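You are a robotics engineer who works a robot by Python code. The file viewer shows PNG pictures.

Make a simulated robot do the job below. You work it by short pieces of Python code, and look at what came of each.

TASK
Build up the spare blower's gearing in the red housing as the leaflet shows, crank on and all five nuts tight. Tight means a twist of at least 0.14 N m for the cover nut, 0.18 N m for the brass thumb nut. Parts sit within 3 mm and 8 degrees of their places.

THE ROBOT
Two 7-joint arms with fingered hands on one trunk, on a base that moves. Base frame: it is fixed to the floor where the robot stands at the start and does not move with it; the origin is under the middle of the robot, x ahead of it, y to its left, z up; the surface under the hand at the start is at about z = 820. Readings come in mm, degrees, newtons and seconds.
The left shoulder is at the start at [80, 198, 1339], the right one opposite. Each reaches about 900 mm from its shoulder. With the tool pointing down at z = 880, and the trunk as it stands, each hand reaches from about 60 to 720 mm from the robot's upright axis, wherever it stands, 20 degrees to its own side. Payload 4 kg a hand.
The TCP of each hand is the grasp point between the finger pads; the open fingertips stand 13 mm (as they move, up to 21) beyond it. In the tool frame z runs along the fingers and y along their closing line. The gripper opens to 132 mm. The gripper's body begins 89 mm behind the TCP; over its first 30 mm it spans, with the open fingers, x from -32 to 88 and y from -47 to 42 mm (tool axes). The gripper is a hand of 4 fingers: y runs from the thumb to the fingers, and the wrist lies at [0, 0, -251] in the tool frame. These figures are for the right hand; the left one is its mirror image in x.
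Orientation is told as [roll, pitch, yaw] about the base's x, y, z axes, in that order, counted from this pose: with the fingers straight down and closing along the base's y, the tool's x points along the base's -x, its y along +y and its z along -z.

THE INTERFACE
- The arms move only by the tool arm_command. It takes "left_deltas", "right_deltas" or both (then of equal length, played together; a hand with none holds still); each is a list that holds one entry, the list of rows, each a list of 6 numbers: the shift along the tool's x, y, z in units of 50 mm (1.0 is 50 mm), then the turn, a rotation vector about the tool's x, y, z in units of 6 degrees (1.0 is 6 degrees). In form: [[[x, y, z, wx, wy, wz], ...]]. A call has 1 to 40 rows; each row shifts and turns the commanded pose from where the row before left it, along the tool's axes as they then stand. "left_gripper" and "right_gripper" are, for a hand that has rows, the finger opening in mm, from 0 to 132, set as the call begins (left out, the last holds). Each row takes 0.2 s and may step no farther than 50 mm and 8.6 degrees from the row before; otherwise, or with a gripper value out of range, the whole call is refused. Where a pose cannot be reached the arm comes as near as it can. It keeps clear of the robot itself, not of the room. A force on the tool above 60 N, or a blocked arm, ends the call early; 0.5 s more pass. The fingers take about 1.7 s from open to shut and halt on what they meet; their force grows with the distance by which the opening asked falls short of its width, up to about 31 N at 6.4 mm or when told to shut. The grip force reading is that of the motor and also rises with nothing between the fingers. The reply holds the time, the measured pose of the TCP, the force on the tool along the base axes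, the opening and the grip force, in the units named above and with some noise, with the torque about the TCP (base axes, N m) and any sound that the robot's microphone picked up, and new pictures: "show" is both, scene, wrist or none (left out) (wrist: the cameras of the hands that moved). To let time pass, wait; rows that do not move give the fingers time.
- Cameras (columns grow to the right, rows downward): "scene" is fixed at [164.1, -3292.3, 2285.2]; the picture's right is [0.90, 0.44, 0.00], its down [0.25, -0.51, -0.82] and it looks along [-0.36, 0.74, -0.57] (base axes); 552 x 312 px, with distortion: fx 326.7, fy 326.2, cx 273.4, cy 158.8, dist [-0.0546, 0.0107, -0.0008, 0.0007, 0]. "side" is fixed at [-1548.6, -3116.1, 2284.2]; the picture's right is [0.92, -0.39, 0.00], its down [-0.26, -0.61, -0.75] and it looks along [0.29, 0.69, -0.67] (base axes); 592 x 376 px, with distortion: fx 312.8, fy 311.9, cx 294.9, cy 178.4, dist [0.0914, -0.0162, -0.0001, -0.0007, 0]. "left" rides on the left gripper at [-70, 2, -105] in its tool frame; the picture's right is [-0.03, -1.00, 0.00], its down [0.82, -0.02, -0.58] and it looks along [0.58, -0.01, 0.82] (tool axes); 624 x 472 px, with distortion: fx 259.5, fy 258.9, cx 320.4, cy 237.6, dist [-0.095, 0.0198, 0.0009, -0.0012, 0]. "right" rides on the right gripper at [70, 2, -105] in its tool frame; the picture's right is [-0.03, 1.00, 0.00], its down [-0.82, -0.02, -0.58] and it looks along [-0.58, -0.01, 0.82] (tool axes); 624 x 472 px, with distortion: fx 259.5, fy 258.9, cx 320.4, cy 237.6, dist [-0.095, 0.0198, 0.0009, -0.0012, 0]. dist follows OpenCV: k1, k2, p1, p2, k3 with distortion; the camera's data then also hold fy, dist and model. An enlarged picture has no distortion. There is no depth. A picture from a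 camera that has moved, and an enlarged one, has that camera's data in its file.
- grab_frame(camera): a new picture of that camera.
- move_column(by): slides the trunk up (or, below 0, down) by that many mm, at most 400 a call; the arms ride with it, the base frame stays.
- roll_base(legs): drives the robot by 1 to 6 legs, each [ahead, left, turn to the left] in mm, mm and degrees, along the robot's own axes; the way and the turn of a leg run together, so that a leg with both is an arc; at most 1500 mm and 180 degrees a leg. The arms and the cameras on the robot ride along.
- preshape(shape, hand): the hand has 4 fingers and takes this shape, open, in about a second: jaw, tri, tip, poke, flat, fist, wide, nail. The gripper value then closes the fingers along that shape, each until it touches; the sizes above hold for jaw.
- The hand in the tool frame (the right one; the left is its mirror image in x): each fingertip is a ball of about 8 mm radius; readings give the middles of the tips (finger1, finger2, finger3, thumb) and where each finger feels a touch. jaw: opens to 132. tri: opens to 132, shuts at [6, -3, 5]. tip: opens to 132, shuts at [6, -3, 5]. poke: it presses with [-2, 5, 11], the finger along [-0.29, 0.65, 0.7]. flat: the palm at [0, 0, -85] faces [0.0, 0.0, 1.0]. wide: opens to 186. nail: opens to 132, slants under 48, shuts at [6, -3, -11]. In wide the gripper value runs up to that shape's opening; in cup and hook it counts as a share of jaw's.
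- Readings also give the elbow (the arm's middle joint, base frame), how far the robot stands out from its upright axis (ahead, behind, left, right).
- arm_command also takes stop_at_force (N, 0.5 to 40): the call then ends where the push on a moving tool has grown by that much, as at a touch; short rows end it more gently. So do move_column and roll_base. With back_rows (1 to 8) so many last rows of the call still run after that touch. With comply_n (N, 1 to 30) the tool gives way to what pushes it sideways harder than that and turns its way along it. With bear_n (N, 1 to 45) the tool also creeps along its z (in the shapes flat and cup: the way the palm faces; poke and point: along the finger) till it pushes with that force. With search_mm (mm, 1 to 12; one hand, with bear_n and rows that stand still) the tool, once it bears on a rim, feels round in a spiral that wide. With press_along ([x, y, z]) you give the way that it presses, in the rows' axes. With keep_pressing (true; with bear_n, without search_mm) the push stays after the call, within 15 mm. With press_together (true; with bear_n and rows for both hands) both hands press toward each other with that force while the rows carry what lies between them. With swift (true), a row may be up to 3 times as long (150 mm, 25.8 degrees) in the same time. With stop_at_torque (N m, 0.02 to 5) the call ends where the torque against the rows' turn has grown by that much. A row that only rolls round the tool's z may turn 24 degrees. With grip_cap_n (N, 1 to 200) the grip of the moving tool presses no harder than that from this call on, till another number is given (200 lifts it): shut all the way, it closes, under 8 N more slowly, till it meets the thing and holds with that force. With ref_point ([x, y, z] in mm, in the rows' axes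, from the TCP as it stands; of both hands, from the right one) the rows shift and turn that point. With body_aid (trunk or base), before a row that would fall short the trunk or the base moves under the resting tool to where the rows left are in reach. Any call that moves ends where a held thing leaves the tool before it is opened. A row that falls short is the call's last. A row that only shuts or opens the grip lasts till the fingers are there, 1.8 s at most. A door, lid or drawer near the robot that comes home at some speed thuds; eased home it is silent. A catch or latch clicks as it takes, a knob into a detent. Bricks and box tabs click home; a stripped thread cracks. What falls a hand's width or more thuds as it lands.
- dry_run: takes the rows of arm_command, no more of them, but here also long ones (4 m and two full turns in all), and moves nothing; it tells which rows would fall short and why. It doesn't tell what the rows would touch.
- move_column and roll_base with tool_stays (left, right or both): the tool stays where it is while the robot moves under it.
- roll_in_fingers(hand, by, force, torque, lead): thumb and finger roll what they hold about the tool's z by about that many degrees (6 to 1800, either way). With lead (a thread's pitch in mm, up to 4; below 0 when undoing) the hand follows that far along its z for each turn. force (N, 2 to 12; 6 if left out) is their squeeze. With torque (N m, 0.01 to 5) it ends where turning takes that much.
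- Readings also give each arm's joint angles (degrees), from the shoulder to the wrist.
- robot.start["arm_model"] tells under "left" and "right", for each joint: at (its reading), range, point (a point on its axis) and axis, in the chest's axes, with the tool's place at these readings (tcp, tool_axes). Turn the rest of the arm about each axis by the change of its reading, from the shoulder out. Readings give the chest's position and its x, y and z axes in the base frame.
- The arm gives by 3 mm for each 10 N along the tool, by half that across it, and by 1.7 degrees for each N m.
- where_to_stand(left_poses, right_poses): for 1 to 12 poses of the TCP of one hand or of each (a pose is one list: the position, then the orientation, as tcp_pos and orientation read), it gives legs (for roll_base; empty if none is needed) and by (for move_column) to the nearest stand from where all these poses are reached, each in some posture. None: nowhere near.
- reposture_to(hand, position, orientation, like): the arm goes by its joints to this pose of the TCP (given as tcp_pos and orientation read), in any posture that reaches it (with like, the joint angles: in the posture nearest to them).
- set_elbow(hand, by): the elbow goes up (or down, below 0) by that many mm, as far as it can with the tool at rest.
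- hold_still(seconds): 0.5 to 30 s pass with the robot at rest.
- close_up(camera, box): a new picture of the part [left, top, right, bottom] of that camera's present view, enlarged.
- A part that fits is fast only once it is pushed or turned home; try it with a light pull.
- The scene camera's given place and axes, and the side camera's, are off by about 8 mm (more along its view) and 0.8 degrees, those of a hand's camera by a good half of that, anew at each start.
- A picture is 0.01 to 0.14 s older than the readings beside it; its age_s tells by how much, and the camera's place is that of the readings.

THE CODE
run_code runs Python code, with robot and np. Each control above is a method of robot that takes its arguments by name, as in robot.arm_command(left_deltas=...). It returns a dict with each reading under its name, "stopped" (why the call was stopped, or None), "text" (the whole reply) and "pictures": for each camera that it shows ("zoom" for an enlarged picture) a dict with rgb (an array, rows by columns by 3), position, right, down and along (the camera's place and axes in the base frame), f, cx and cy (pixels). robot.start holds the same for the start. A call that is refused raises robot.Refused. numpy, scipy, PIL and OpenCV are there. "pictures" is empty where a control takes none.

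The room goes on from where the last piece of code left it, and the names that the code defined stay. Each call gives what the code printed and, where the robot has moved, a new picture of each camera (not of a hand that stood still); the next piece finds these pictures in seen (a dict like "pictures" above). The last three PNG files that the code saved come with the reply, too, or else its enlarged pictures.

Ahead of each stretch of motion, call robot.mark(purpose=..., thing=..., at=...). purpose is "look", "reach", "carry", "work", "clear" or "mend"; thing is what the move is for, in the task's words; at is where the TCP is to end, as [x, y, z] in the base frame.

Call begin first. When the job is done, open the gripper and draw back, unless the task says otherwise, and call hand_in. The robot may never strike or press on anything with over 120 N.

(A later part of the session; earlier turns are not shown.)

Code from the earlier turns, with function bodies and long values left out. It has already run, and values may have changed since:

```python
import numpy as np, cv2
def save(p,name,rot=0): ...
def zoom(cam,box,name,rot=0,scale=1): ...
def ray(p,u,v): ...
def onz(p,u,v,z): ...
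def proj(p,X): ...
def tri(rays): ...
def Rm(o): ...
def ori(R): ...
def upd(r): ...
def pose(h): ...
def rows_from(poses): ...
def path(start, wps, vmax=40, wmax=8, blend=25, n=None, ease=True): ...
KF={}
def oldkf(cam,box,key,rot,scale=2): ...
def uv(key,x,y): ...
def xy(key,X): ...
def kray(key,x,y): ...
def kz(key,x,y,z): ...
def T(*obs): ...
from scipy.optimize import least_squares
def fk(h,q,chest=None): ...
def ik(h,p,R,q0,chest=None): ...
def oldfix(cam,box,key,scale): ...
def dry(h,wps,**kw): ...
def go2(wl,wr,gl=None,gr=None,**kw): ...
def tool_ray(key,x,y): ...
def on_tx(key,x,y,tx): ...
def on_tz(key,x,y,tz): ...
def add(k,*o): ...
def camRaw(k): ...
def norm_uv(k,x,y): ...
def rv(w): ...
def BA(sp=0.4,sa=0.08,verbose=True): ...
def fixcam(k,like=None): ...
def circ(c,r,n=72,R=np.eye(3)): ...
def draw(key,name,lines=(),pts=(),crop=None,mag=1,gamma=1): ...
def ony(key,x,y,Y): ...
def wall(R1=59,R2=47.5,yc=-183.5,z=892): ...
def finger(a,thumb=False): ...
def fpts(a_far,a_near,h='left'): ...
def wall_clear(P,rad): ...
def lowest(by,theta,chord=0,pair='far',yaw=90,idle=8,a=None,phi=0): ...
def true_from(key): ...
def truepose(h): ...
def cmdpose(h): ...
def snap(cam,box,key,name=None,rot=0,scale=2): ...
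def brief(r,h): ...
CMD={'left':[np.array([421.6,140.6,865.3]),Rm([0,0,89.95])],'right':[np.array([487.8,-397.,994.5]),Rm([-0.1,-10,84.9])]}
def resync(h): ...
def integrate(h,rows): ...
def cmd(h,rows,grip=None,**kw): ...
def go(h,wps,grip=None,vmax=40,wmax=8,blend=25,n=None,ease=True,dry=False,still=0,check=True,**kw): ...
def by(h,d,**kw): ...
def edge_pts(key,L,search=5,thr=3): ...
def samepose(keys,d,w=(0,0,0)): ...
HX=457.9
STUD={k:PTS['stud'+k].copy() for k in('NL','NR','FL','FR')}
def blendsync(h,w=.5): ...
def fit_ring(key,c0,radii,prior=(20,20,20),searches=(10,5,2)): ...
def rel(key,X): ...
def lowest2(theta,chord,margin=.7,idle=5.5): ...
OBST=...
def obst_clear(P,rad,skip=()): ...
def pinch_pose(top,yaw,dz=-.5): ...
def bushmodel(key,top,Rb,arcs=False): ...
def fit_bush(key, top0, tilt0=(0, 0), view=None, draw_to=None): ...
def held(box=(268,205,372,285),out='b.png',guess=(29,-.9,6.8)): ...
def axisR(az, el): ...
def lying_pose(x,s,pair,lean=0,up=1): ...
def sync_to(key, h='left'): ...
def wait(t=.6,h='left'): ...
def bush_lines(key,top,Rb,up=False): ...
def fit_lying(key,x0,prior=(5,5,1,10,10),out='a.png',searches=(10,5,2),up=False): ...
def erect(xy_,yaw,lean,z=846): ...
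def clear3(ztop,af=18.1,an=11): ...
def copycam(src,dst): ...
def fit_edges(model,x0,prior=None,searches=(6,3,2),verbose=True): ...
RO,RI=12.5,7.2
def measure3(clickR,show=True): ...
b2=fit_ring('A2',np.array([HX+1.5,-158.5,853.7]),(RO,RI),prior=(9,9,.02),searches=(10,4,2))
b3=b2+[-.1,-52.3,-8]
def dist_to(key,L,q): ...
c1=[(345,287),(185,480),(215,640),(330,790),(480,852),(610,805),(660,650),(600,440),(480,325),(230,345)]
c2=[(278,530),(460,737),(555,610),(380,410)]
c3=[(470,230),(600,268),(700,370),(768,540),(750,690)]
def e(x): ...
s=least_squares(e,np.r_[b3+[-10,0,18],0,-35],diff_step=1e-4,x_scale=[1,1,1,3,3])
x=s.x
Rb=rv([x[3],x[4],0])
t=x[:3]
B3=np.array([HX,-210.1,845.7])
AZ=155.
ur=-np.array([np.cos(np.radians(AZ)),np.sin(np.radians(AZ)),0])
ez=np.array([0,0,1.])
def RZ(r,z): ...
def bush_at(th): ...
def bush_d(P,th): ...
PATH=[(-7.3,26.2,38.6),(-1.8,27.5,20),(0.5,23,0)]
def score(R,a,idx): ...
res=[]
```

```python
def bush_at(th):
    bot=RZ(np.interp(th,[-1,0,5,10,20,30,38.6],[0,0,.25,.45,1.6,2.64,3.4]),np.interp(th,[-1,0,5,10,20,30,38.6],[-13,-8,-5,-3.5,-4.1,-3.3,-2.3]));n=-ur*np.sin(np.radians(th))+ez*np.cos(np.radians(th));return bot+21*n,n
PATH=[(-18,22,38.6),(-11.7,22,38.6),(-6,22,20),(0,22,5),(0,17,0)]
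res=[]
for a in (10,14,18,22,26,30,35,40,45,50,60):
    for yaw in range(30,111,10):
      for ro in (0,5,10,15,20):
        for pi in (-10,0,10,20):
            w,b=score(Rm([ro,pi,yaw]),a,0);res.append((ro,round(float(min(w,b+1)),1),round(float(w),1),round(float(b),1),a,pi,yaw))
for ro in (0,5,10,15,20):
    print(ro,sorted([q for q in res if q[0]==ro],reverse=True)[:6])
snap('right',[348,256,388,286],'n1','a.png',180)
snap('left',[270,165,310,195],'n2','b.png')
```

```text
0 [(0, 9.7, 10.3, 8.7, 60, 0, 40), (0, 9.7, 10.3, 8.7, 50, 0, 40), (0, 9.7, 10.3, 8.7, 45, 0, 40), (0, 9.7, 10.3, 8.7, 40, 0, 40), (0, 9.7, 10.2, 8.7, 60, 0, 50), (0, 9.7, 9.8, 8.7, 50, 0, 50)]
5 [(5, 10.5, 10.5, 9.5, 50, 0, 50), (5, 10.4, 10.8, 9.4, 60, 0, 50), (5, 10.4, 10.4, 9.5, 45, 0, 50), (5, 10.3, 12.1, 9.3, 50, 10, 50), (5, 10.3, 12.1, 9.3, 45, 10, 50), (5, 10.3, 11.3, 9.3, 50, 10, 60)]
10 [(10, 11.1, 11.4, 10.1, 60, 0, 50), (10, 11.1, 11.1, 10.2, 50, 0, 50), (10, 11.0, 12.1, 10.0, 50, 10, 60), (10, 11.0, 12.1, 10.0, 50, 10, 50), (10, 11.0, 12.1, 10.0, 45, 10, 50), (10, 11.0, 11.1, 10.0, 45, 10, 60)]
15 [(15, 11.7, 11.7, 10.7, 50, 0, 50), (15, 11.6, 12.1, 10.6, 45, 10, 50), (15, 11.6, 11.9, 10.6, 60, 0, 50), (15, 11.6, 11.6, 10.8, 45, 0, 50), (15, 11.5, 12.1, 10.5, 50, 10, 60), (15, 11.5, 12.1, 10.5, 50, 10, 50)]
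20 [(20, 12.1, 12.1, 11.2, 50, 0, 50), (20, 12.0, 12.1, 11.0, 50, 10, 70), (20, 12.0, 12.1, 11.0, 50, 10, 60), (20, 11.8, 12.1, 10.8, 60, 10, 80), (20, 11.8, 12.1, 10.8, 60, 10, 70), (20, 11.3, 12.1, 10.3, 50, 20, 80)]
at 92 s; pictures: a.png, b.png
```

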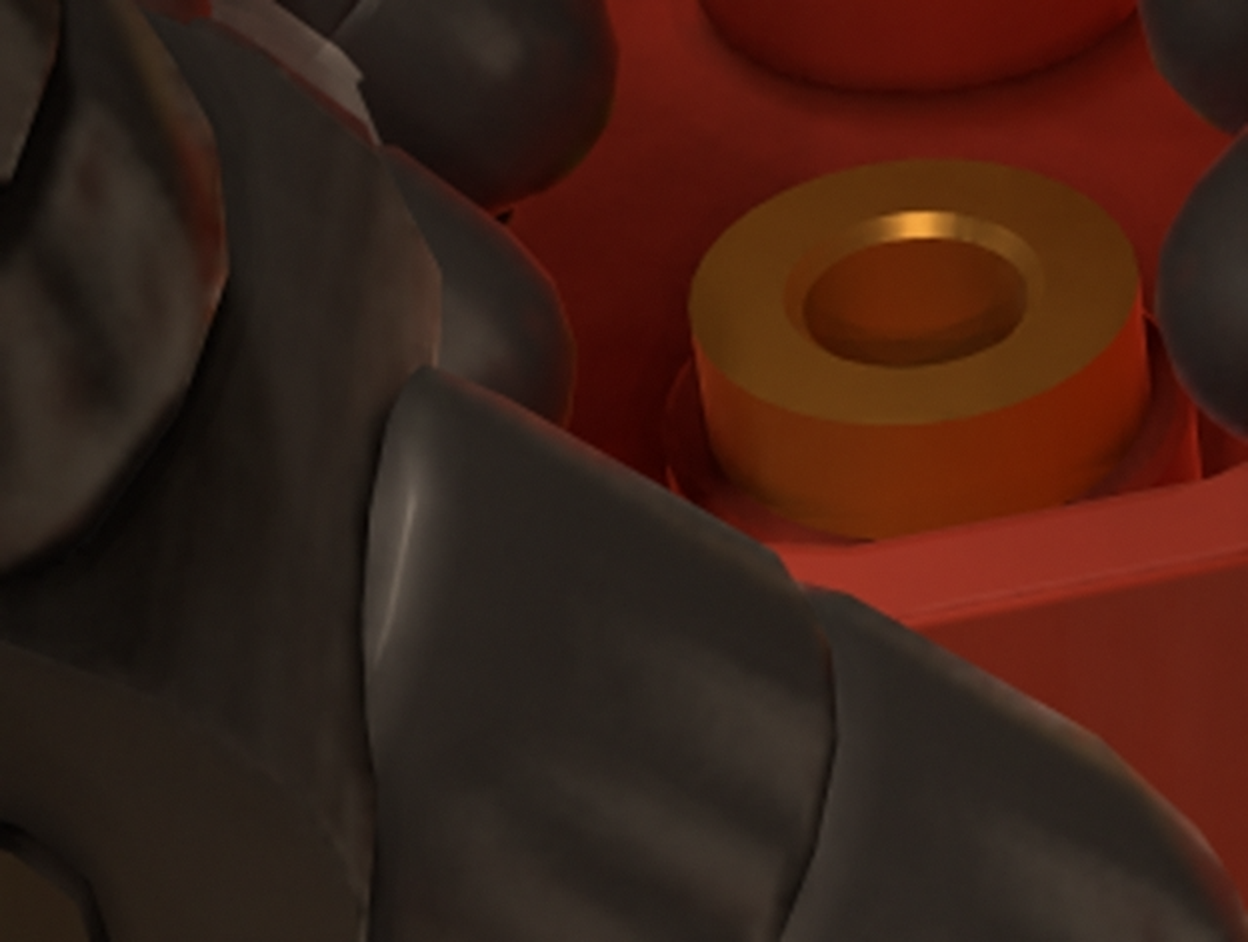

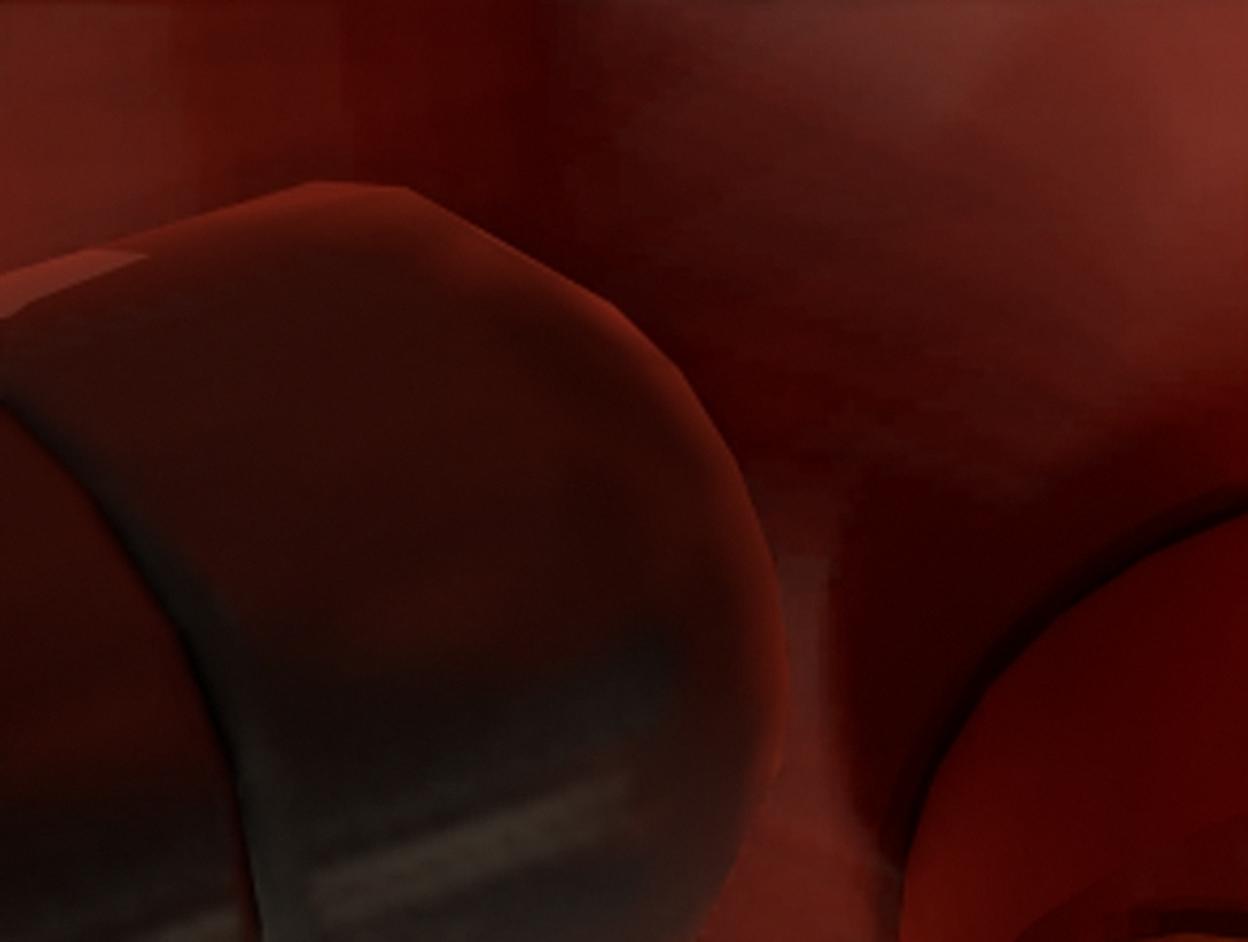

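```python
Rn=Rm([5,8,52]);aN=44
def tcp_for_ball(B,R,tip): return np.array(B)-R@np.array(tip)
P,rad=fpts(aN,aN)
for r_,z_ in [(-20,75),(-20,60),(-20,45),(-20,32),(-20,22),(-10,22),(0,22),(0,14)]:
    p=tcp_for_ball(RZ(r_,z_),Rn,P[0]);Q=P@Rn.T+p
    print(r_,z_,p,'wall',wall_clear(Q,rad).min().round(1),'stud',min((np.hypot(np.hypot(Q[:,0]-s[0],Q[:,1]-s[1]),np.maximum(Q[:,2]-909.5,0))-4-rad).min() for s in STUD.values()).round(1),'xmax',Q[:,0].max().round(0),'ymin',Q[:,1].min().round(0))
robot.mark(purpose='mend',thing='cocked third bush',at=[float(v) for v in tcp_for_ball(RZ(-20,32),Rn,P[0])])
go('left',[((460,-186,915),None),((466,-192,930),[2,10,80])],vmax=30)
go('left',[(tcp_for_ball(RZ(-20,80),Rn,P[0]),Rn),(tcp_for_ball(RZ(-20,32),Rn,P[0]),Rn)],grip=72,vmax=22,wmax=7,blend=8,still=3)
```

```text
-20 75 [ 485.73 -214.73  919.33] wall 28.0 stud 10.1 xmax 547.0 ymin -264.0
-20 60 [ 485.73 -214.73  904.33] wall 17.4 stud 10.1 xmax 547.0 ymin -264.0
-20 45 [ 485.73 -214.73  889.33] wall 13.0 stud 10.1 xmax 547.0 ymin -264.0
-20 32 [ 485.73 -214.73  876.33] wall 11.0 stud 10.1 xmax 547.0 ymin -264.0
-20 22 [ 485.73 -214.73  866.33] wall 10.7 stud 10.1 xmax 547.0 ymin -264.0
-10 22 [ 494.79 -218.96  866.33] wall 14.6 stud 20.0 xmax 556.0 ymin -268.0
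0 22 [ 503.86 -223.18  866.33] wall 12.1 stud 30.0 xmax 565.0 ymin -272.0
0 14 [ 503.86 -223.18  858.33] wall 12.1 stud 30.0 xmax 565.0 ymin -272.0
t 92.8 stop: None | left [465.6, -192.1, 929.4] [1.9, 10.0, 79.7] F [0.1, 0.2, -0.3] T [-0.01, 0.0, 0.03] w 27.8 gf 0.0
   cmd [ 466. -192.  930.] [ 2. 10. 80.] cam [ 464.59 -191.89  928.51] tips [[-17.9, 21.2, 4.9], [17.9, 22.3, 4.6], [17.7, -22.0, 5.2], [-17.9, -21.2, 4.6]]
t 95.0 stop: None | left [484.8, -214.9, 877.0] [5.1, 8.0, 51.9] F [0.4, 0.1, -0.5] T [0.01, -0.03, -0.02] w 71.6 gf 0.0
   > left_mean force: [0.01, 0.3, -0.13]
   > right_mean force: [0.07, 0.04, -0.28]
   cmd [ 485.73 -214.73  876.33] [ 5.  8. 52.] cam [ 484.51 -215.48  876.49] tips [[-17.9, 43.9, 6.0], [18.2, 43.6, 5.3], [18.1, -44.0, 4.5], [-17.9, -44.1, 5.5]]
at 95 s; pictures: scene, left, side
```

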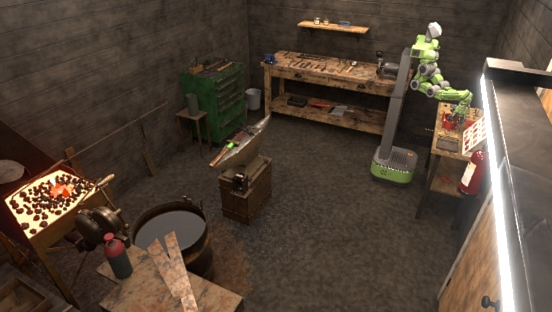

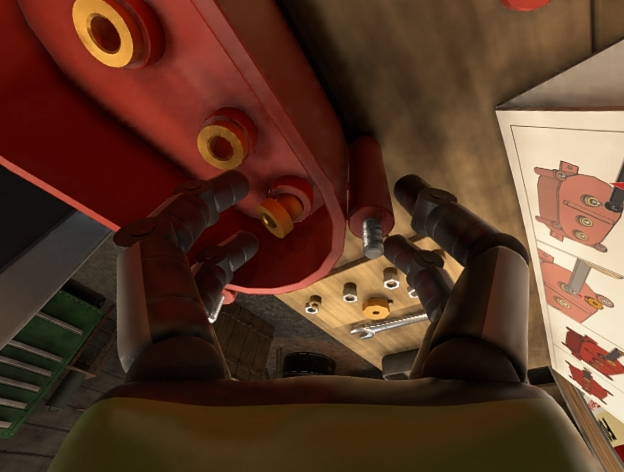

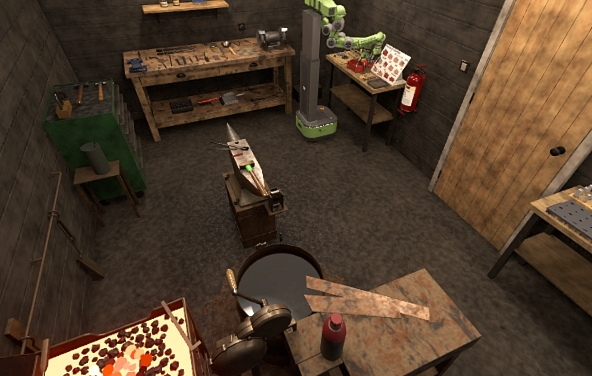

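```python
snap('left',[220,170,324,270],'D3');snap('left',[180,100,270,180],'D2');snap('left',[60,0,170,85],'D1');snap('left',[340,210,420,275],'DS')
def locate(items,searches=(12,5,2),prior=(5,5,5)):
    # offset (seen - true) of the housing for the given pictures
    return fit_edges(lambda x:[(k,circ(np.array(c)+x,r_)) for k,c,rs in items for r_ in rs],np.zeros(3),prior,searches)
BU=[np.array([HX,y,853.7]) for y in(-92.6,-157.8,-210.1)]
def samecam(k0,*ks):
    # give all pictures of one standstill the same camera place
    for k in ks: KF[k]['position']=np.array(KF[k0]['position']).copy()
print([np.array(KF[k]['position']) for k in('D3','D2','D1','DS')])
off=locate([('D1',BU[0],(RO,RI)),('D2',BU[1],(RO,RI)),('DS',STUD['FR'],(3.,))])
pp,RR=KF['D3']['tcp'];tip=np.array([18.2,43.7,5.2]);ball=pp+RR@tip-off
def inrz(X): d=np.array(X)-B3;return np.round([d@ur,d@np.cross(ez,ur),d[2]],1)
print('off',off,'ball (r,lat,z)',inrz(ball))
def sphere_outline(key,c,r_):
    o=np.array(KF[key]['position']);d=c-o;L=np.linalg.norm(d);d/=L;a=np.cross(d,ez);a/=np.linalg.norm(a)
    return circ(c-d*r_*r_/L,r_*np.sqrt(1-r_*r_/L/L),R=np.c_[a,np.cross(d,a),d])
t,n_=bush_at(38.6);Rb=rv([-15.8,-35.37,0])
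draw('D3','a.png',[circ(B3+off,10),circ(B3+off,14.1),circ(t+off,12.5,R=Rb),circ(t+off,7.2,R=Rb),sphere_outline('D3',ball+off,8)],gamma=.55)
draw('D2','b.png',[circ(BU[1]+off,RO),circ(BU[1]+off,RI)]);draw('DS','c.png',[circ(STUD['FR']+off,3)])
```

```text
[array([ 544.14, -151.41,  976.42]), array([ 544.14, -151.41,  976.42]), array([ 544.14, -151.41,  976.42]), array([ 544.14, -151.41,  976.42])]
   fit [-0.03 -0.69 -0.47] inliers 73 / 143
off [-0.03 -0.69 -0.47] ball (r,lat,z) [-20.8  -0.7  32.5]
at 95 s; pictures: a.png, b.png, c.png
```

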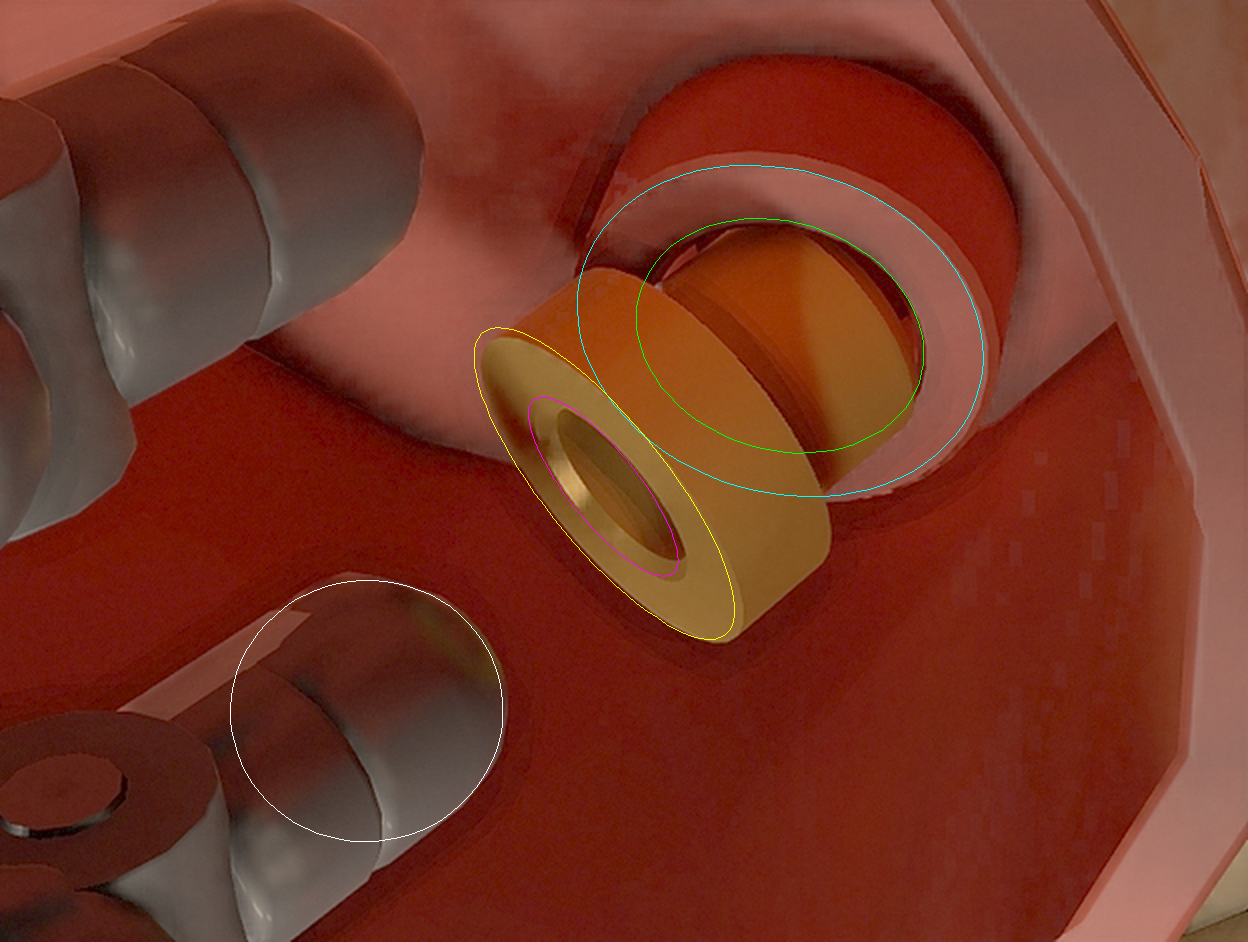

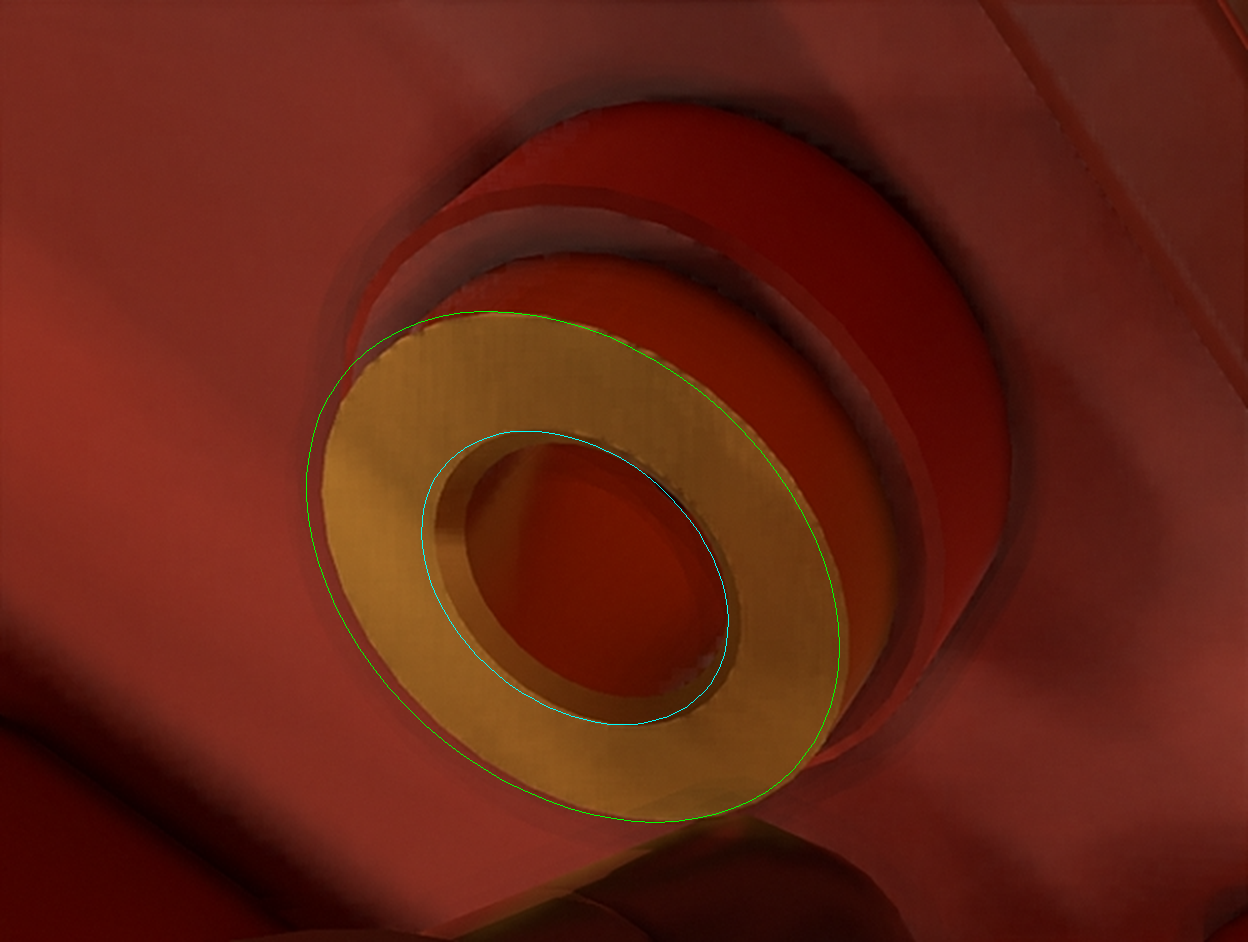

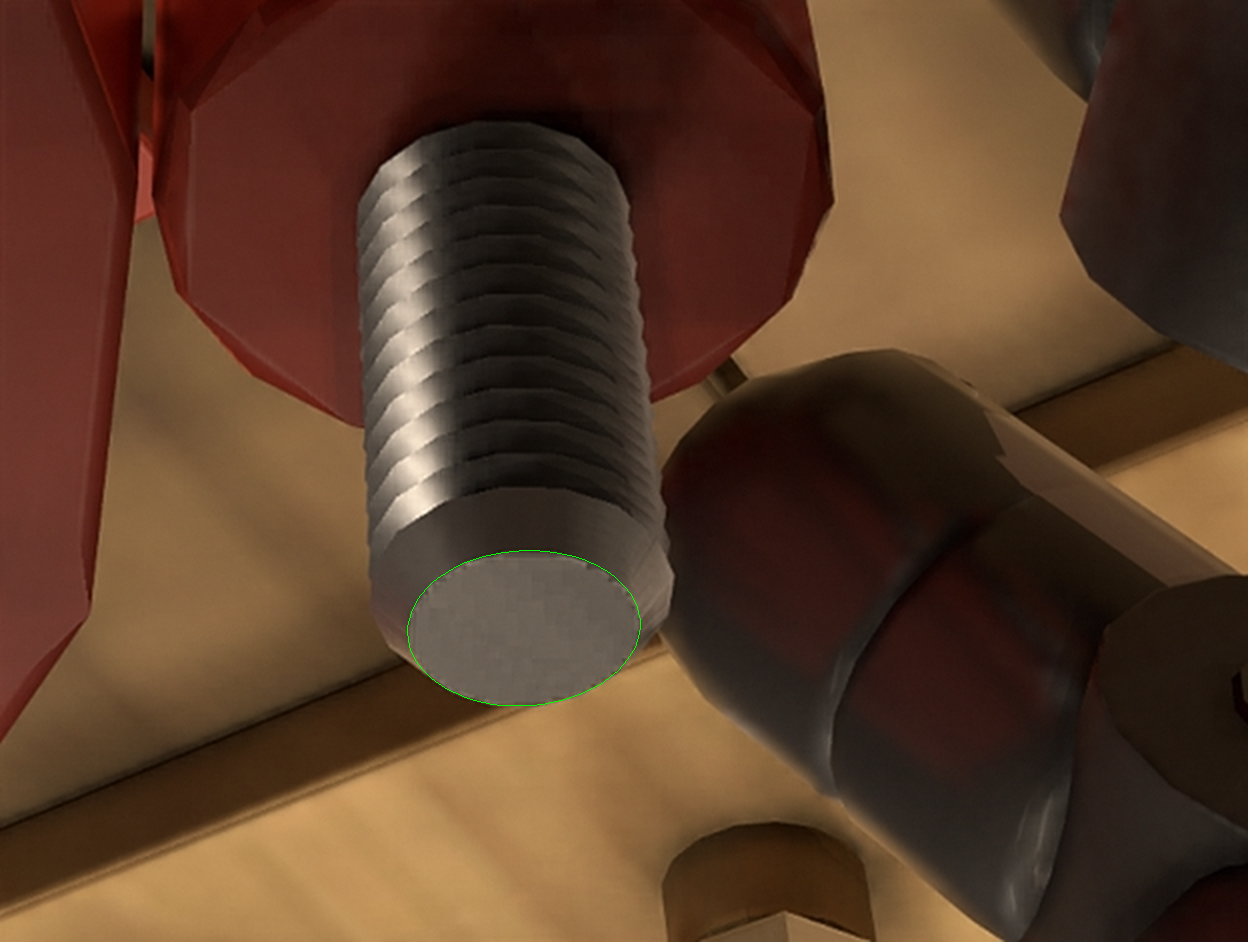

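```python
ul=np.cross(ez,ur)
base0=CMD['left'][0]-ball   # tcp minus ball
def ballto(r_,z_,l=0): return RZ(r_,z_)+ul*l+base0
go('left',[(ballto(-18,22.5),None),(ballto(-6,22.5),None)],vmax=3.5,blend=2,still=2)
snap('left',[220,170,324,270],'D3');pp,RR=KF['D3']['tcp']
draw('D3','a.png',[circ(B3+off,10),circ(B3+off,14.1)],gamma=.55);print(inrz(pp+RR@tip-off))
```

```text
t 97.1 stop: None | left [497.5, -220.7, 866.0] [5.2, 8.0, 51.8] F [-0.6, -0.4, 1.0] T [0.0, 0.0, 0.0] w 72.3 gf 0.0
   > left_mean force: [-0.26, 0.43, 0.36]
   > left_touch: [-, [18.0, 41.2, 10.2], -, -]
   > right_mean force: [0.42, -0.09, 0.18]
   cmd [ 499.49 -220.35  866.33] [ 5.  8. 52.] cam [ 499.12 -221.08  866.7 ] tips [[-17.9, 43.9, 6.0], [17.8, 44.8, 5.4], [18.1, -44.0, 4.5], [-17.9, -44.1, 5.5]]
[-5.2  0.4 22.7]
at 97 s; pictures: scene, left, side, a.png
```

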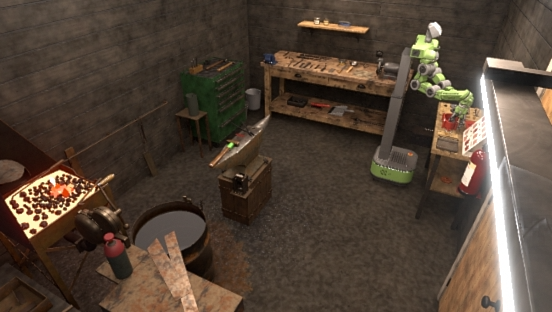

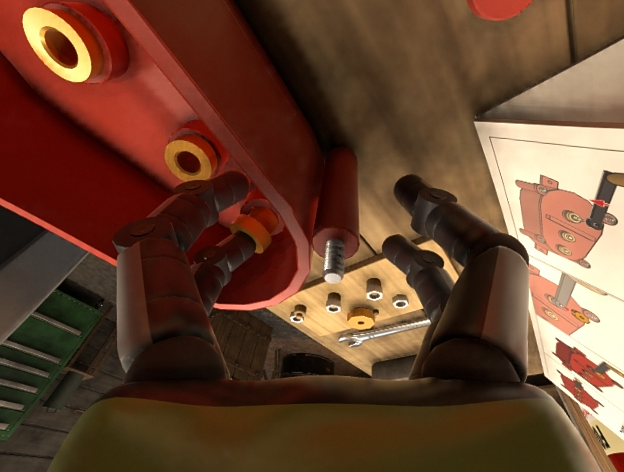

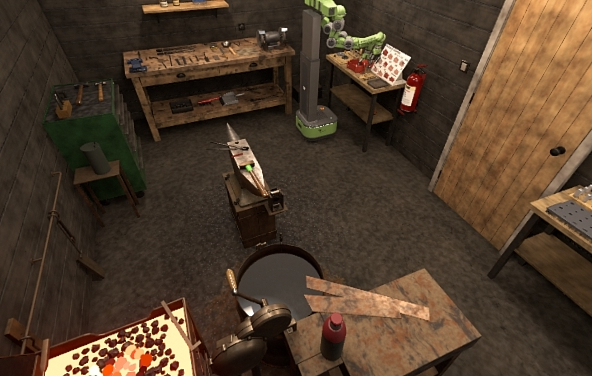

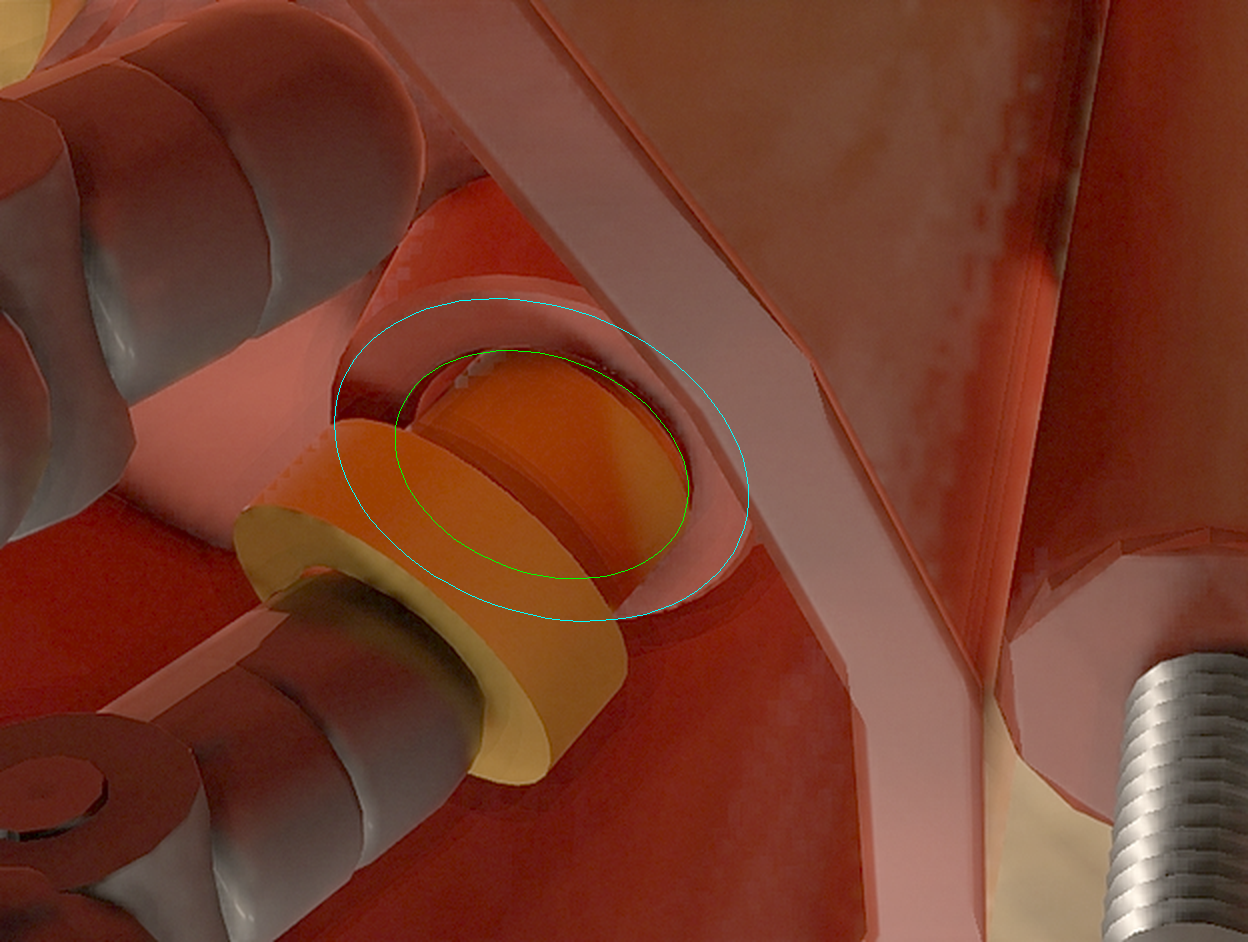

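```python
go('left',[(ballto(-0.5,22.5),None)],vmax=2.5,still=3)
snap('left',[205,180,309,280],'D3');pp,RR=KF['D3']['tcp']
draw('D3','a.png',[circ(B3+off,10),circ(B3+off,14.1),circ(B3+off+[0,0,8],12.5),circ(B3+off+[0,0,18],12.5)],gamma=.55);print(inrz(pp+RR@tip-off))
```

```text
t 99.3 stop: None | left [501.9, -223.2, 866.0] [5.1, 8.1, 51.7] F [-0.3, 0.1, -0.2] T [0.02, 0.03, -0.01] w 71.8 gf 0.1
   > left_mean force: [0.02, 0.05, 0.15]
   > right_mean force: [0.0, -0.04, -0.02]
   cmd [ 504.48 -222.67  866.33] [ 5.  8. 52.] cam [ 501.64 -223.78  865.63] tips [[-17.9, 43.9, 6.0], [18.9, 44.7, 4.6], [18.1, -44.0, 4.5], [-17.9, -44.1, 5.5]]
[-1.8 -1.  21.7]
at 99 s; pictures: scene, left, side, a.png
```

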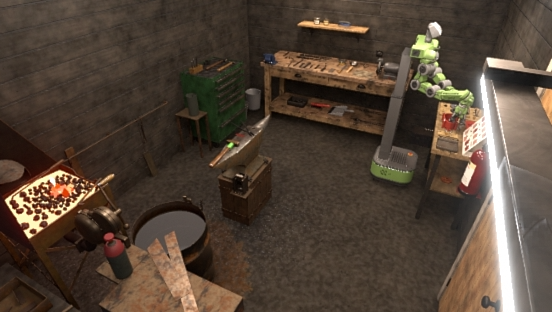

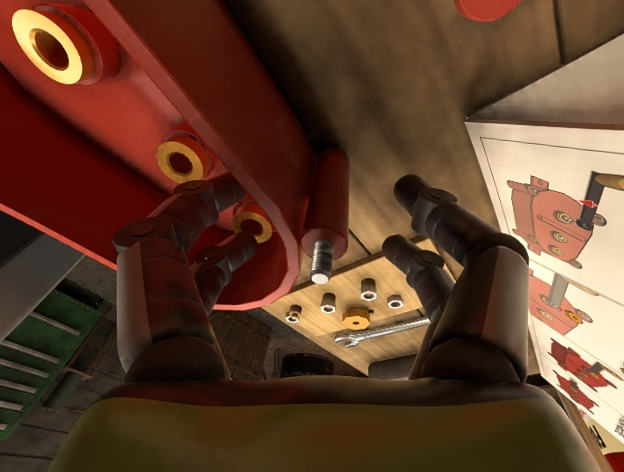

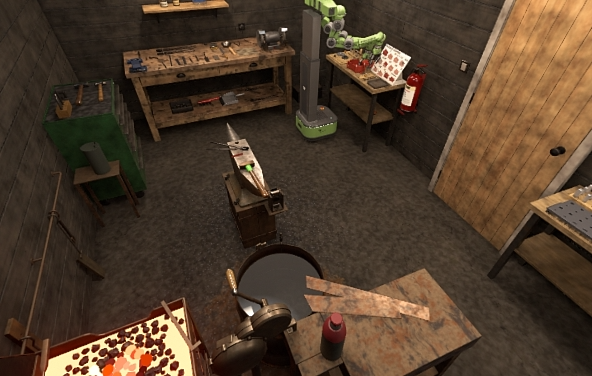

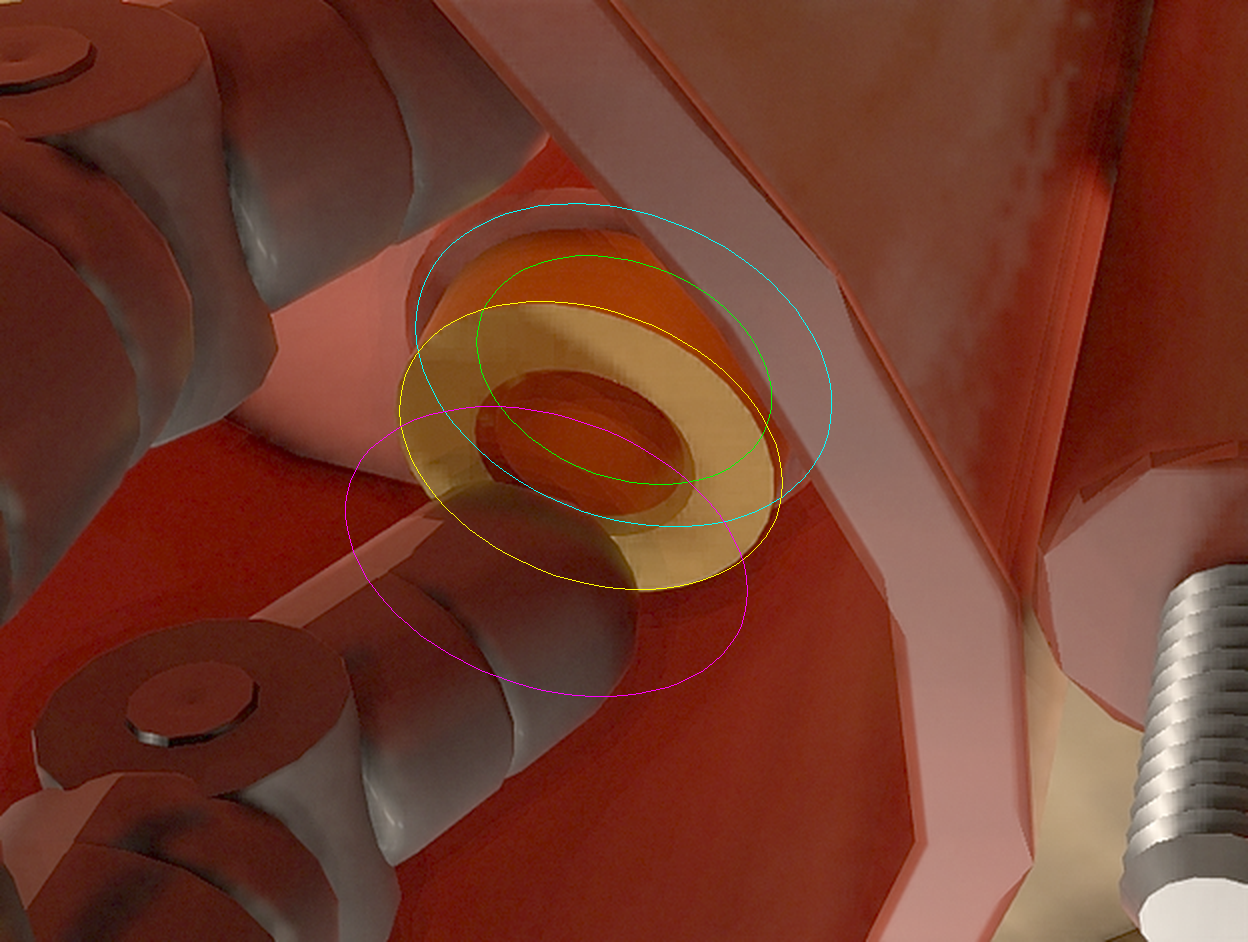

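```python
robot.mark(purpose='clear',thing='third brass bush',at=[504,-222,935])
by('left',(0,0,62),vmax=32)
robot.mark(purpose='reach',thing='crank shaft',at=[620,252,965])
go('left',[((515,-190,965),[3,5,58]),((610,215,1000),[0,0,90]),((620,252,975),[0,0,90])],grip=32,vmax=48,wmax=8,blend=30,still=2,grip_cap_n=10)
```

```text
t 100.5 stop: None | left [503.3, -221.4, 928.2] [5.0, 8.1, 51.7] F [0.2, -0.4, -0.2] T [0.02, 0.01, 0.03] w 71.9 gf 0.0
   cmd [ 504.48 -222.67  928.33] [ 5.  8. 52.] cam [ 503.25 -221.71  928.05] tips [[-17.9, 43.9, 6.0], [18.9, 44.7, 4.6], [18.1, -44.0, 4.5], [-17.9, -44.1, 5.5]]
t 104.5 stop: None | left [619.9, 250.5, 976.1] [-0.1, -0.1, 89.6] F [0.2, -0.4, 0.2] T [0.01, 0.0, 0.0] w 31.9 gf 0.1
   > left_mean force: [0.1, 0.08, -0.13]
   > right_mean force: [-0.22, 0.21, 0.07]
   cmd [620. 252. 975.] [ 0.  0. 90.] cam [621.27 252.17 974.61] tips [[-18.3, 24.2, 5.0], [18.1, 24.3, 4.5], [17.3, -24.3, 4.9], [-17.6, -23.6, 4.8]]
at 104 s; pictures: scene, left, side
```

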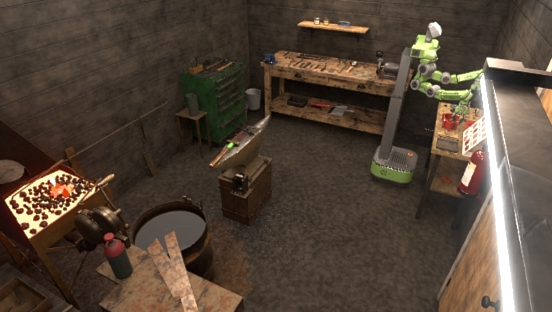

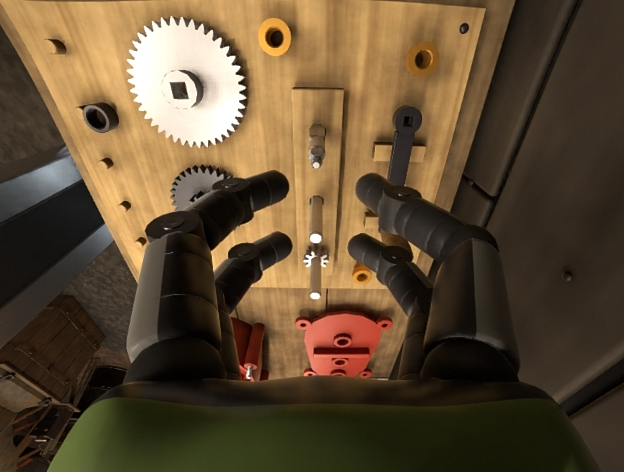

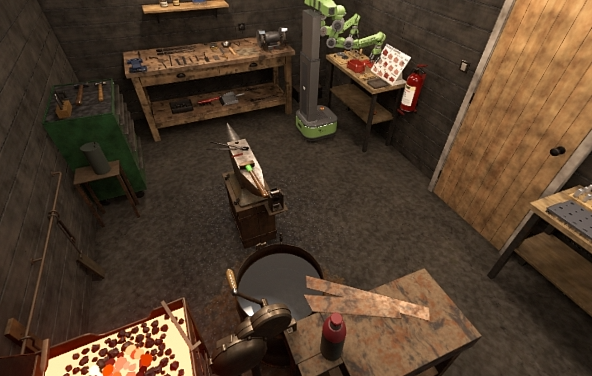

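```python
snap('left',[276,112,356,176],'S1','a.png')
snap('left',[266,190,366,305],'S2','b.png')
snap('right',[300,310,400,385],'S3','c.png',180)
for k,bx in dict(Lg=[120,10,260,155],Lc=[360,95,450,215],Lb=[250,10,300,60],Ld=[395,35,450,85],Lk=[75,95,130,140],Le=[345,255,385,290],Lv=[290,305,400,385]).items(): snap('left',bx,k)
```

```text
at 104 s; pictures: a.png, b.png, c.png
```

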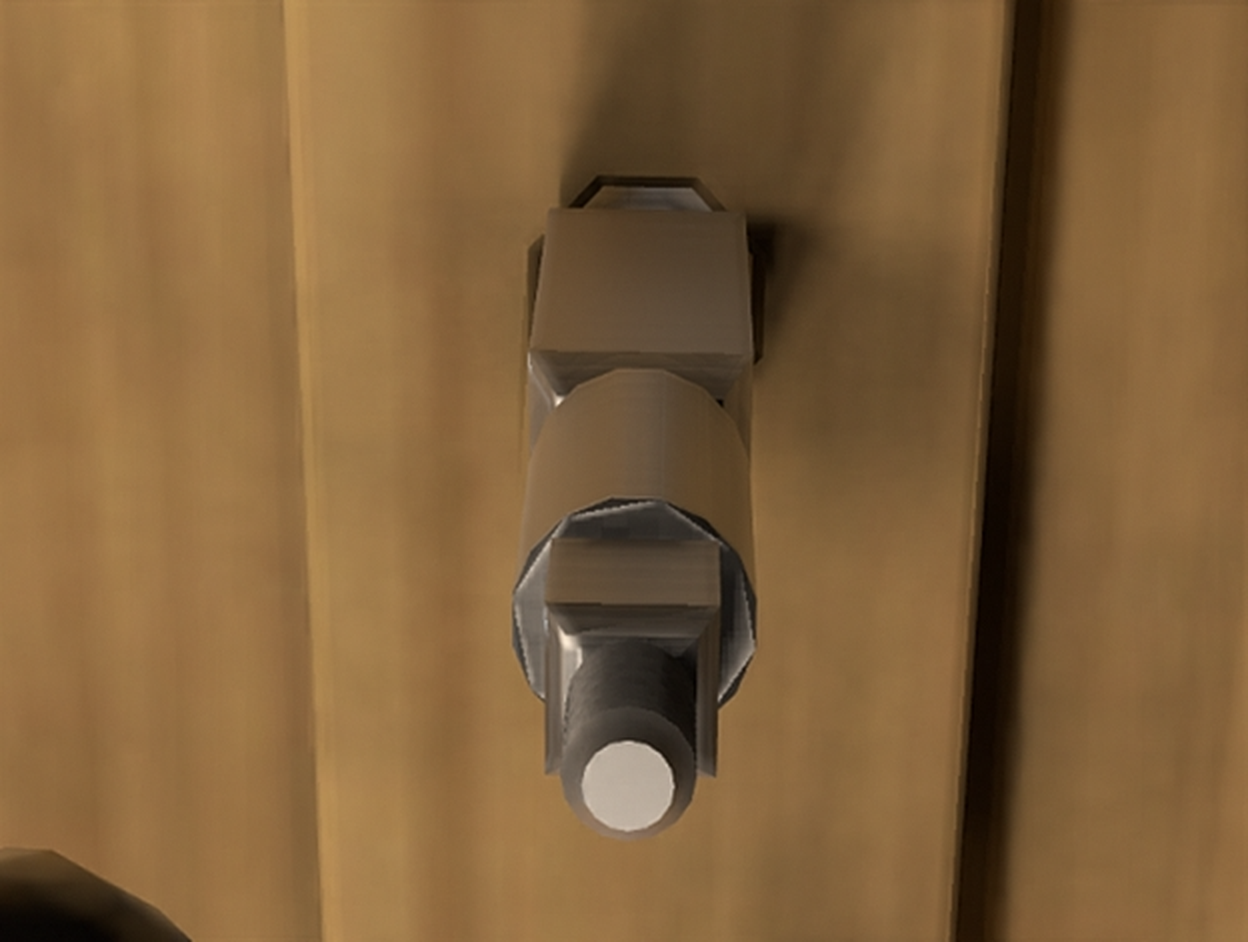

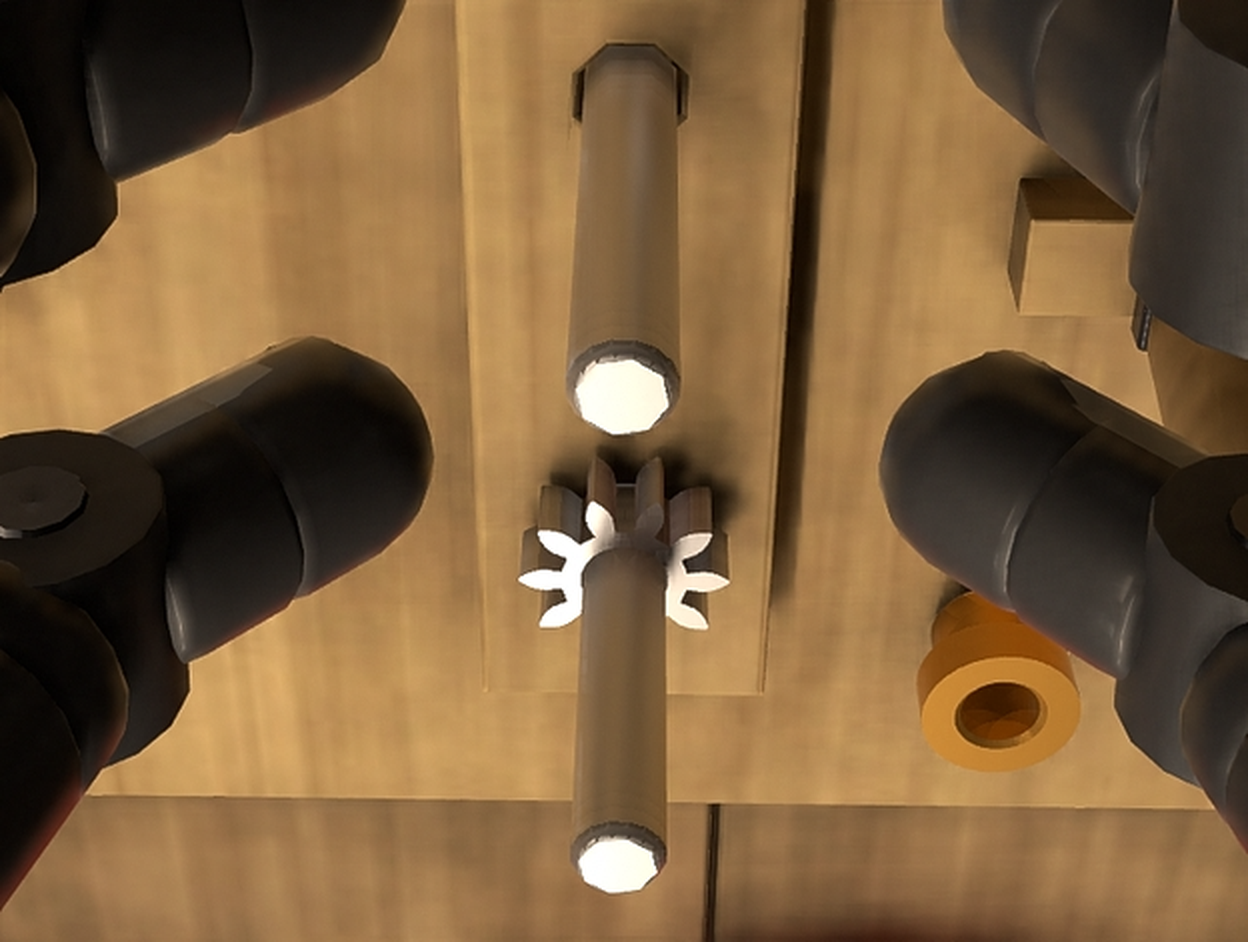

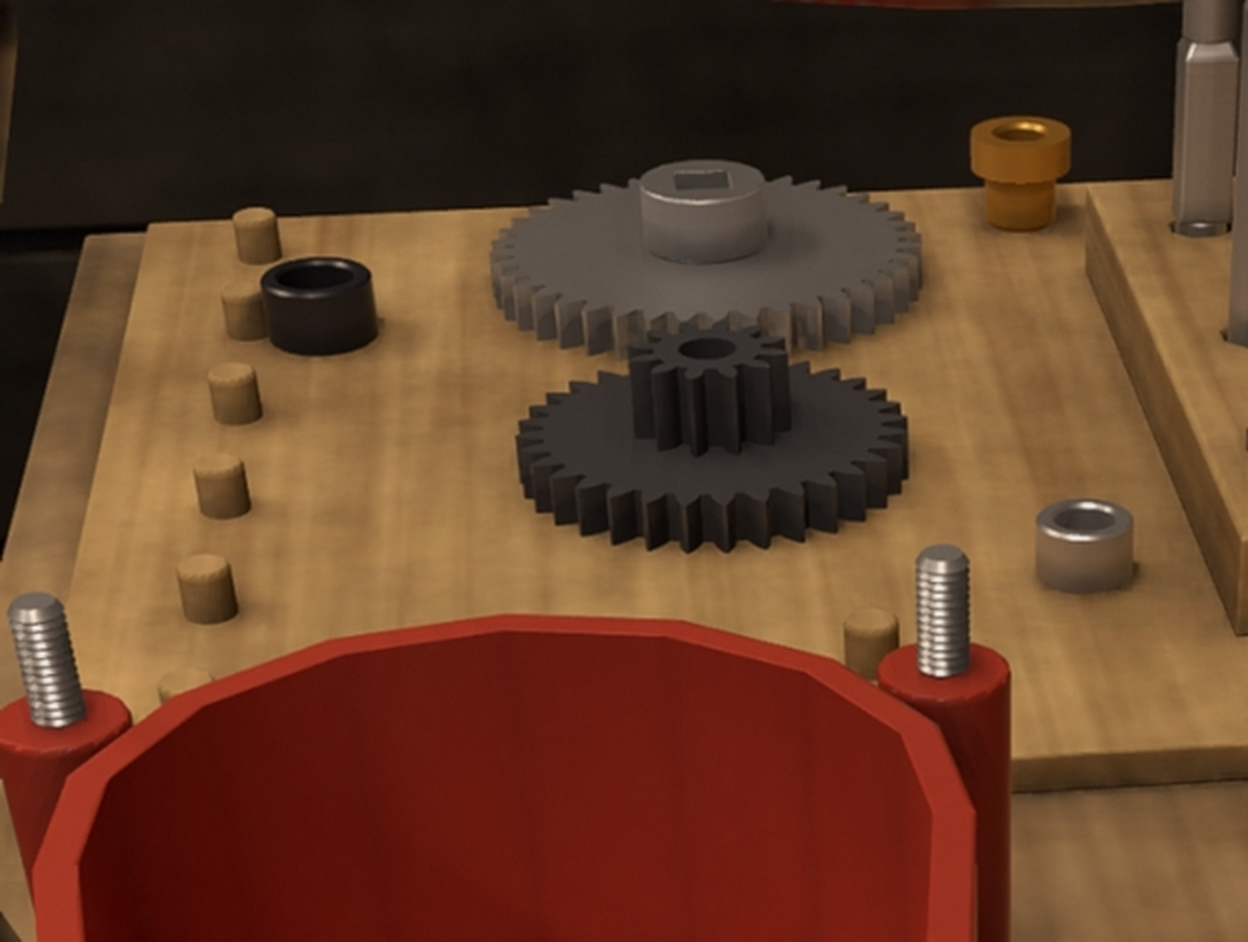

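```python
def boxat(cam,X,w=70,h=None):
    p=robot.grab_frame(camera=cam)['pictures'][cam];R=np.array([p[a] for a in('right','down','along')]);d=R@(np.array(X,float)-np.array(p['position']))
    x,y=d[:2]/d[2];r2=x*x+y*y;k=1-.095*r2+.0198*r2*r2;u,v=320.4+259.5*x*k,237.6+258.9*y*k
    h=h or w*.757;u=np.clip(u,w/2,623-w/2);v=np.clip(v,h/2,471-h/2);return [int(u-w/2),int(v-h/2),int(u+w/2),int(v+h/2)]
def look(cam,X,key,w=70,name=None,rot=None):
    return snap(cam,boxat(cam,X,w),key,name,(180 if cam=='right' else 0) if rot is None else rot)
look('right',(620,230,890),'S4',90,'c.png')
for z in(915,925,935,940): print(z,kz('S1',629,786,z))
print(kz('S1',645,300,848))
```

```text
915 [618.13 262.03 915.  ]
925 [618.19 265.67 925.  ]
935 [618.25 269.31 935.  ]
940 [618.28 271.13 940.  ]
[618.5  268.55 848.  ]
at 104 s; pictures: c.png
```

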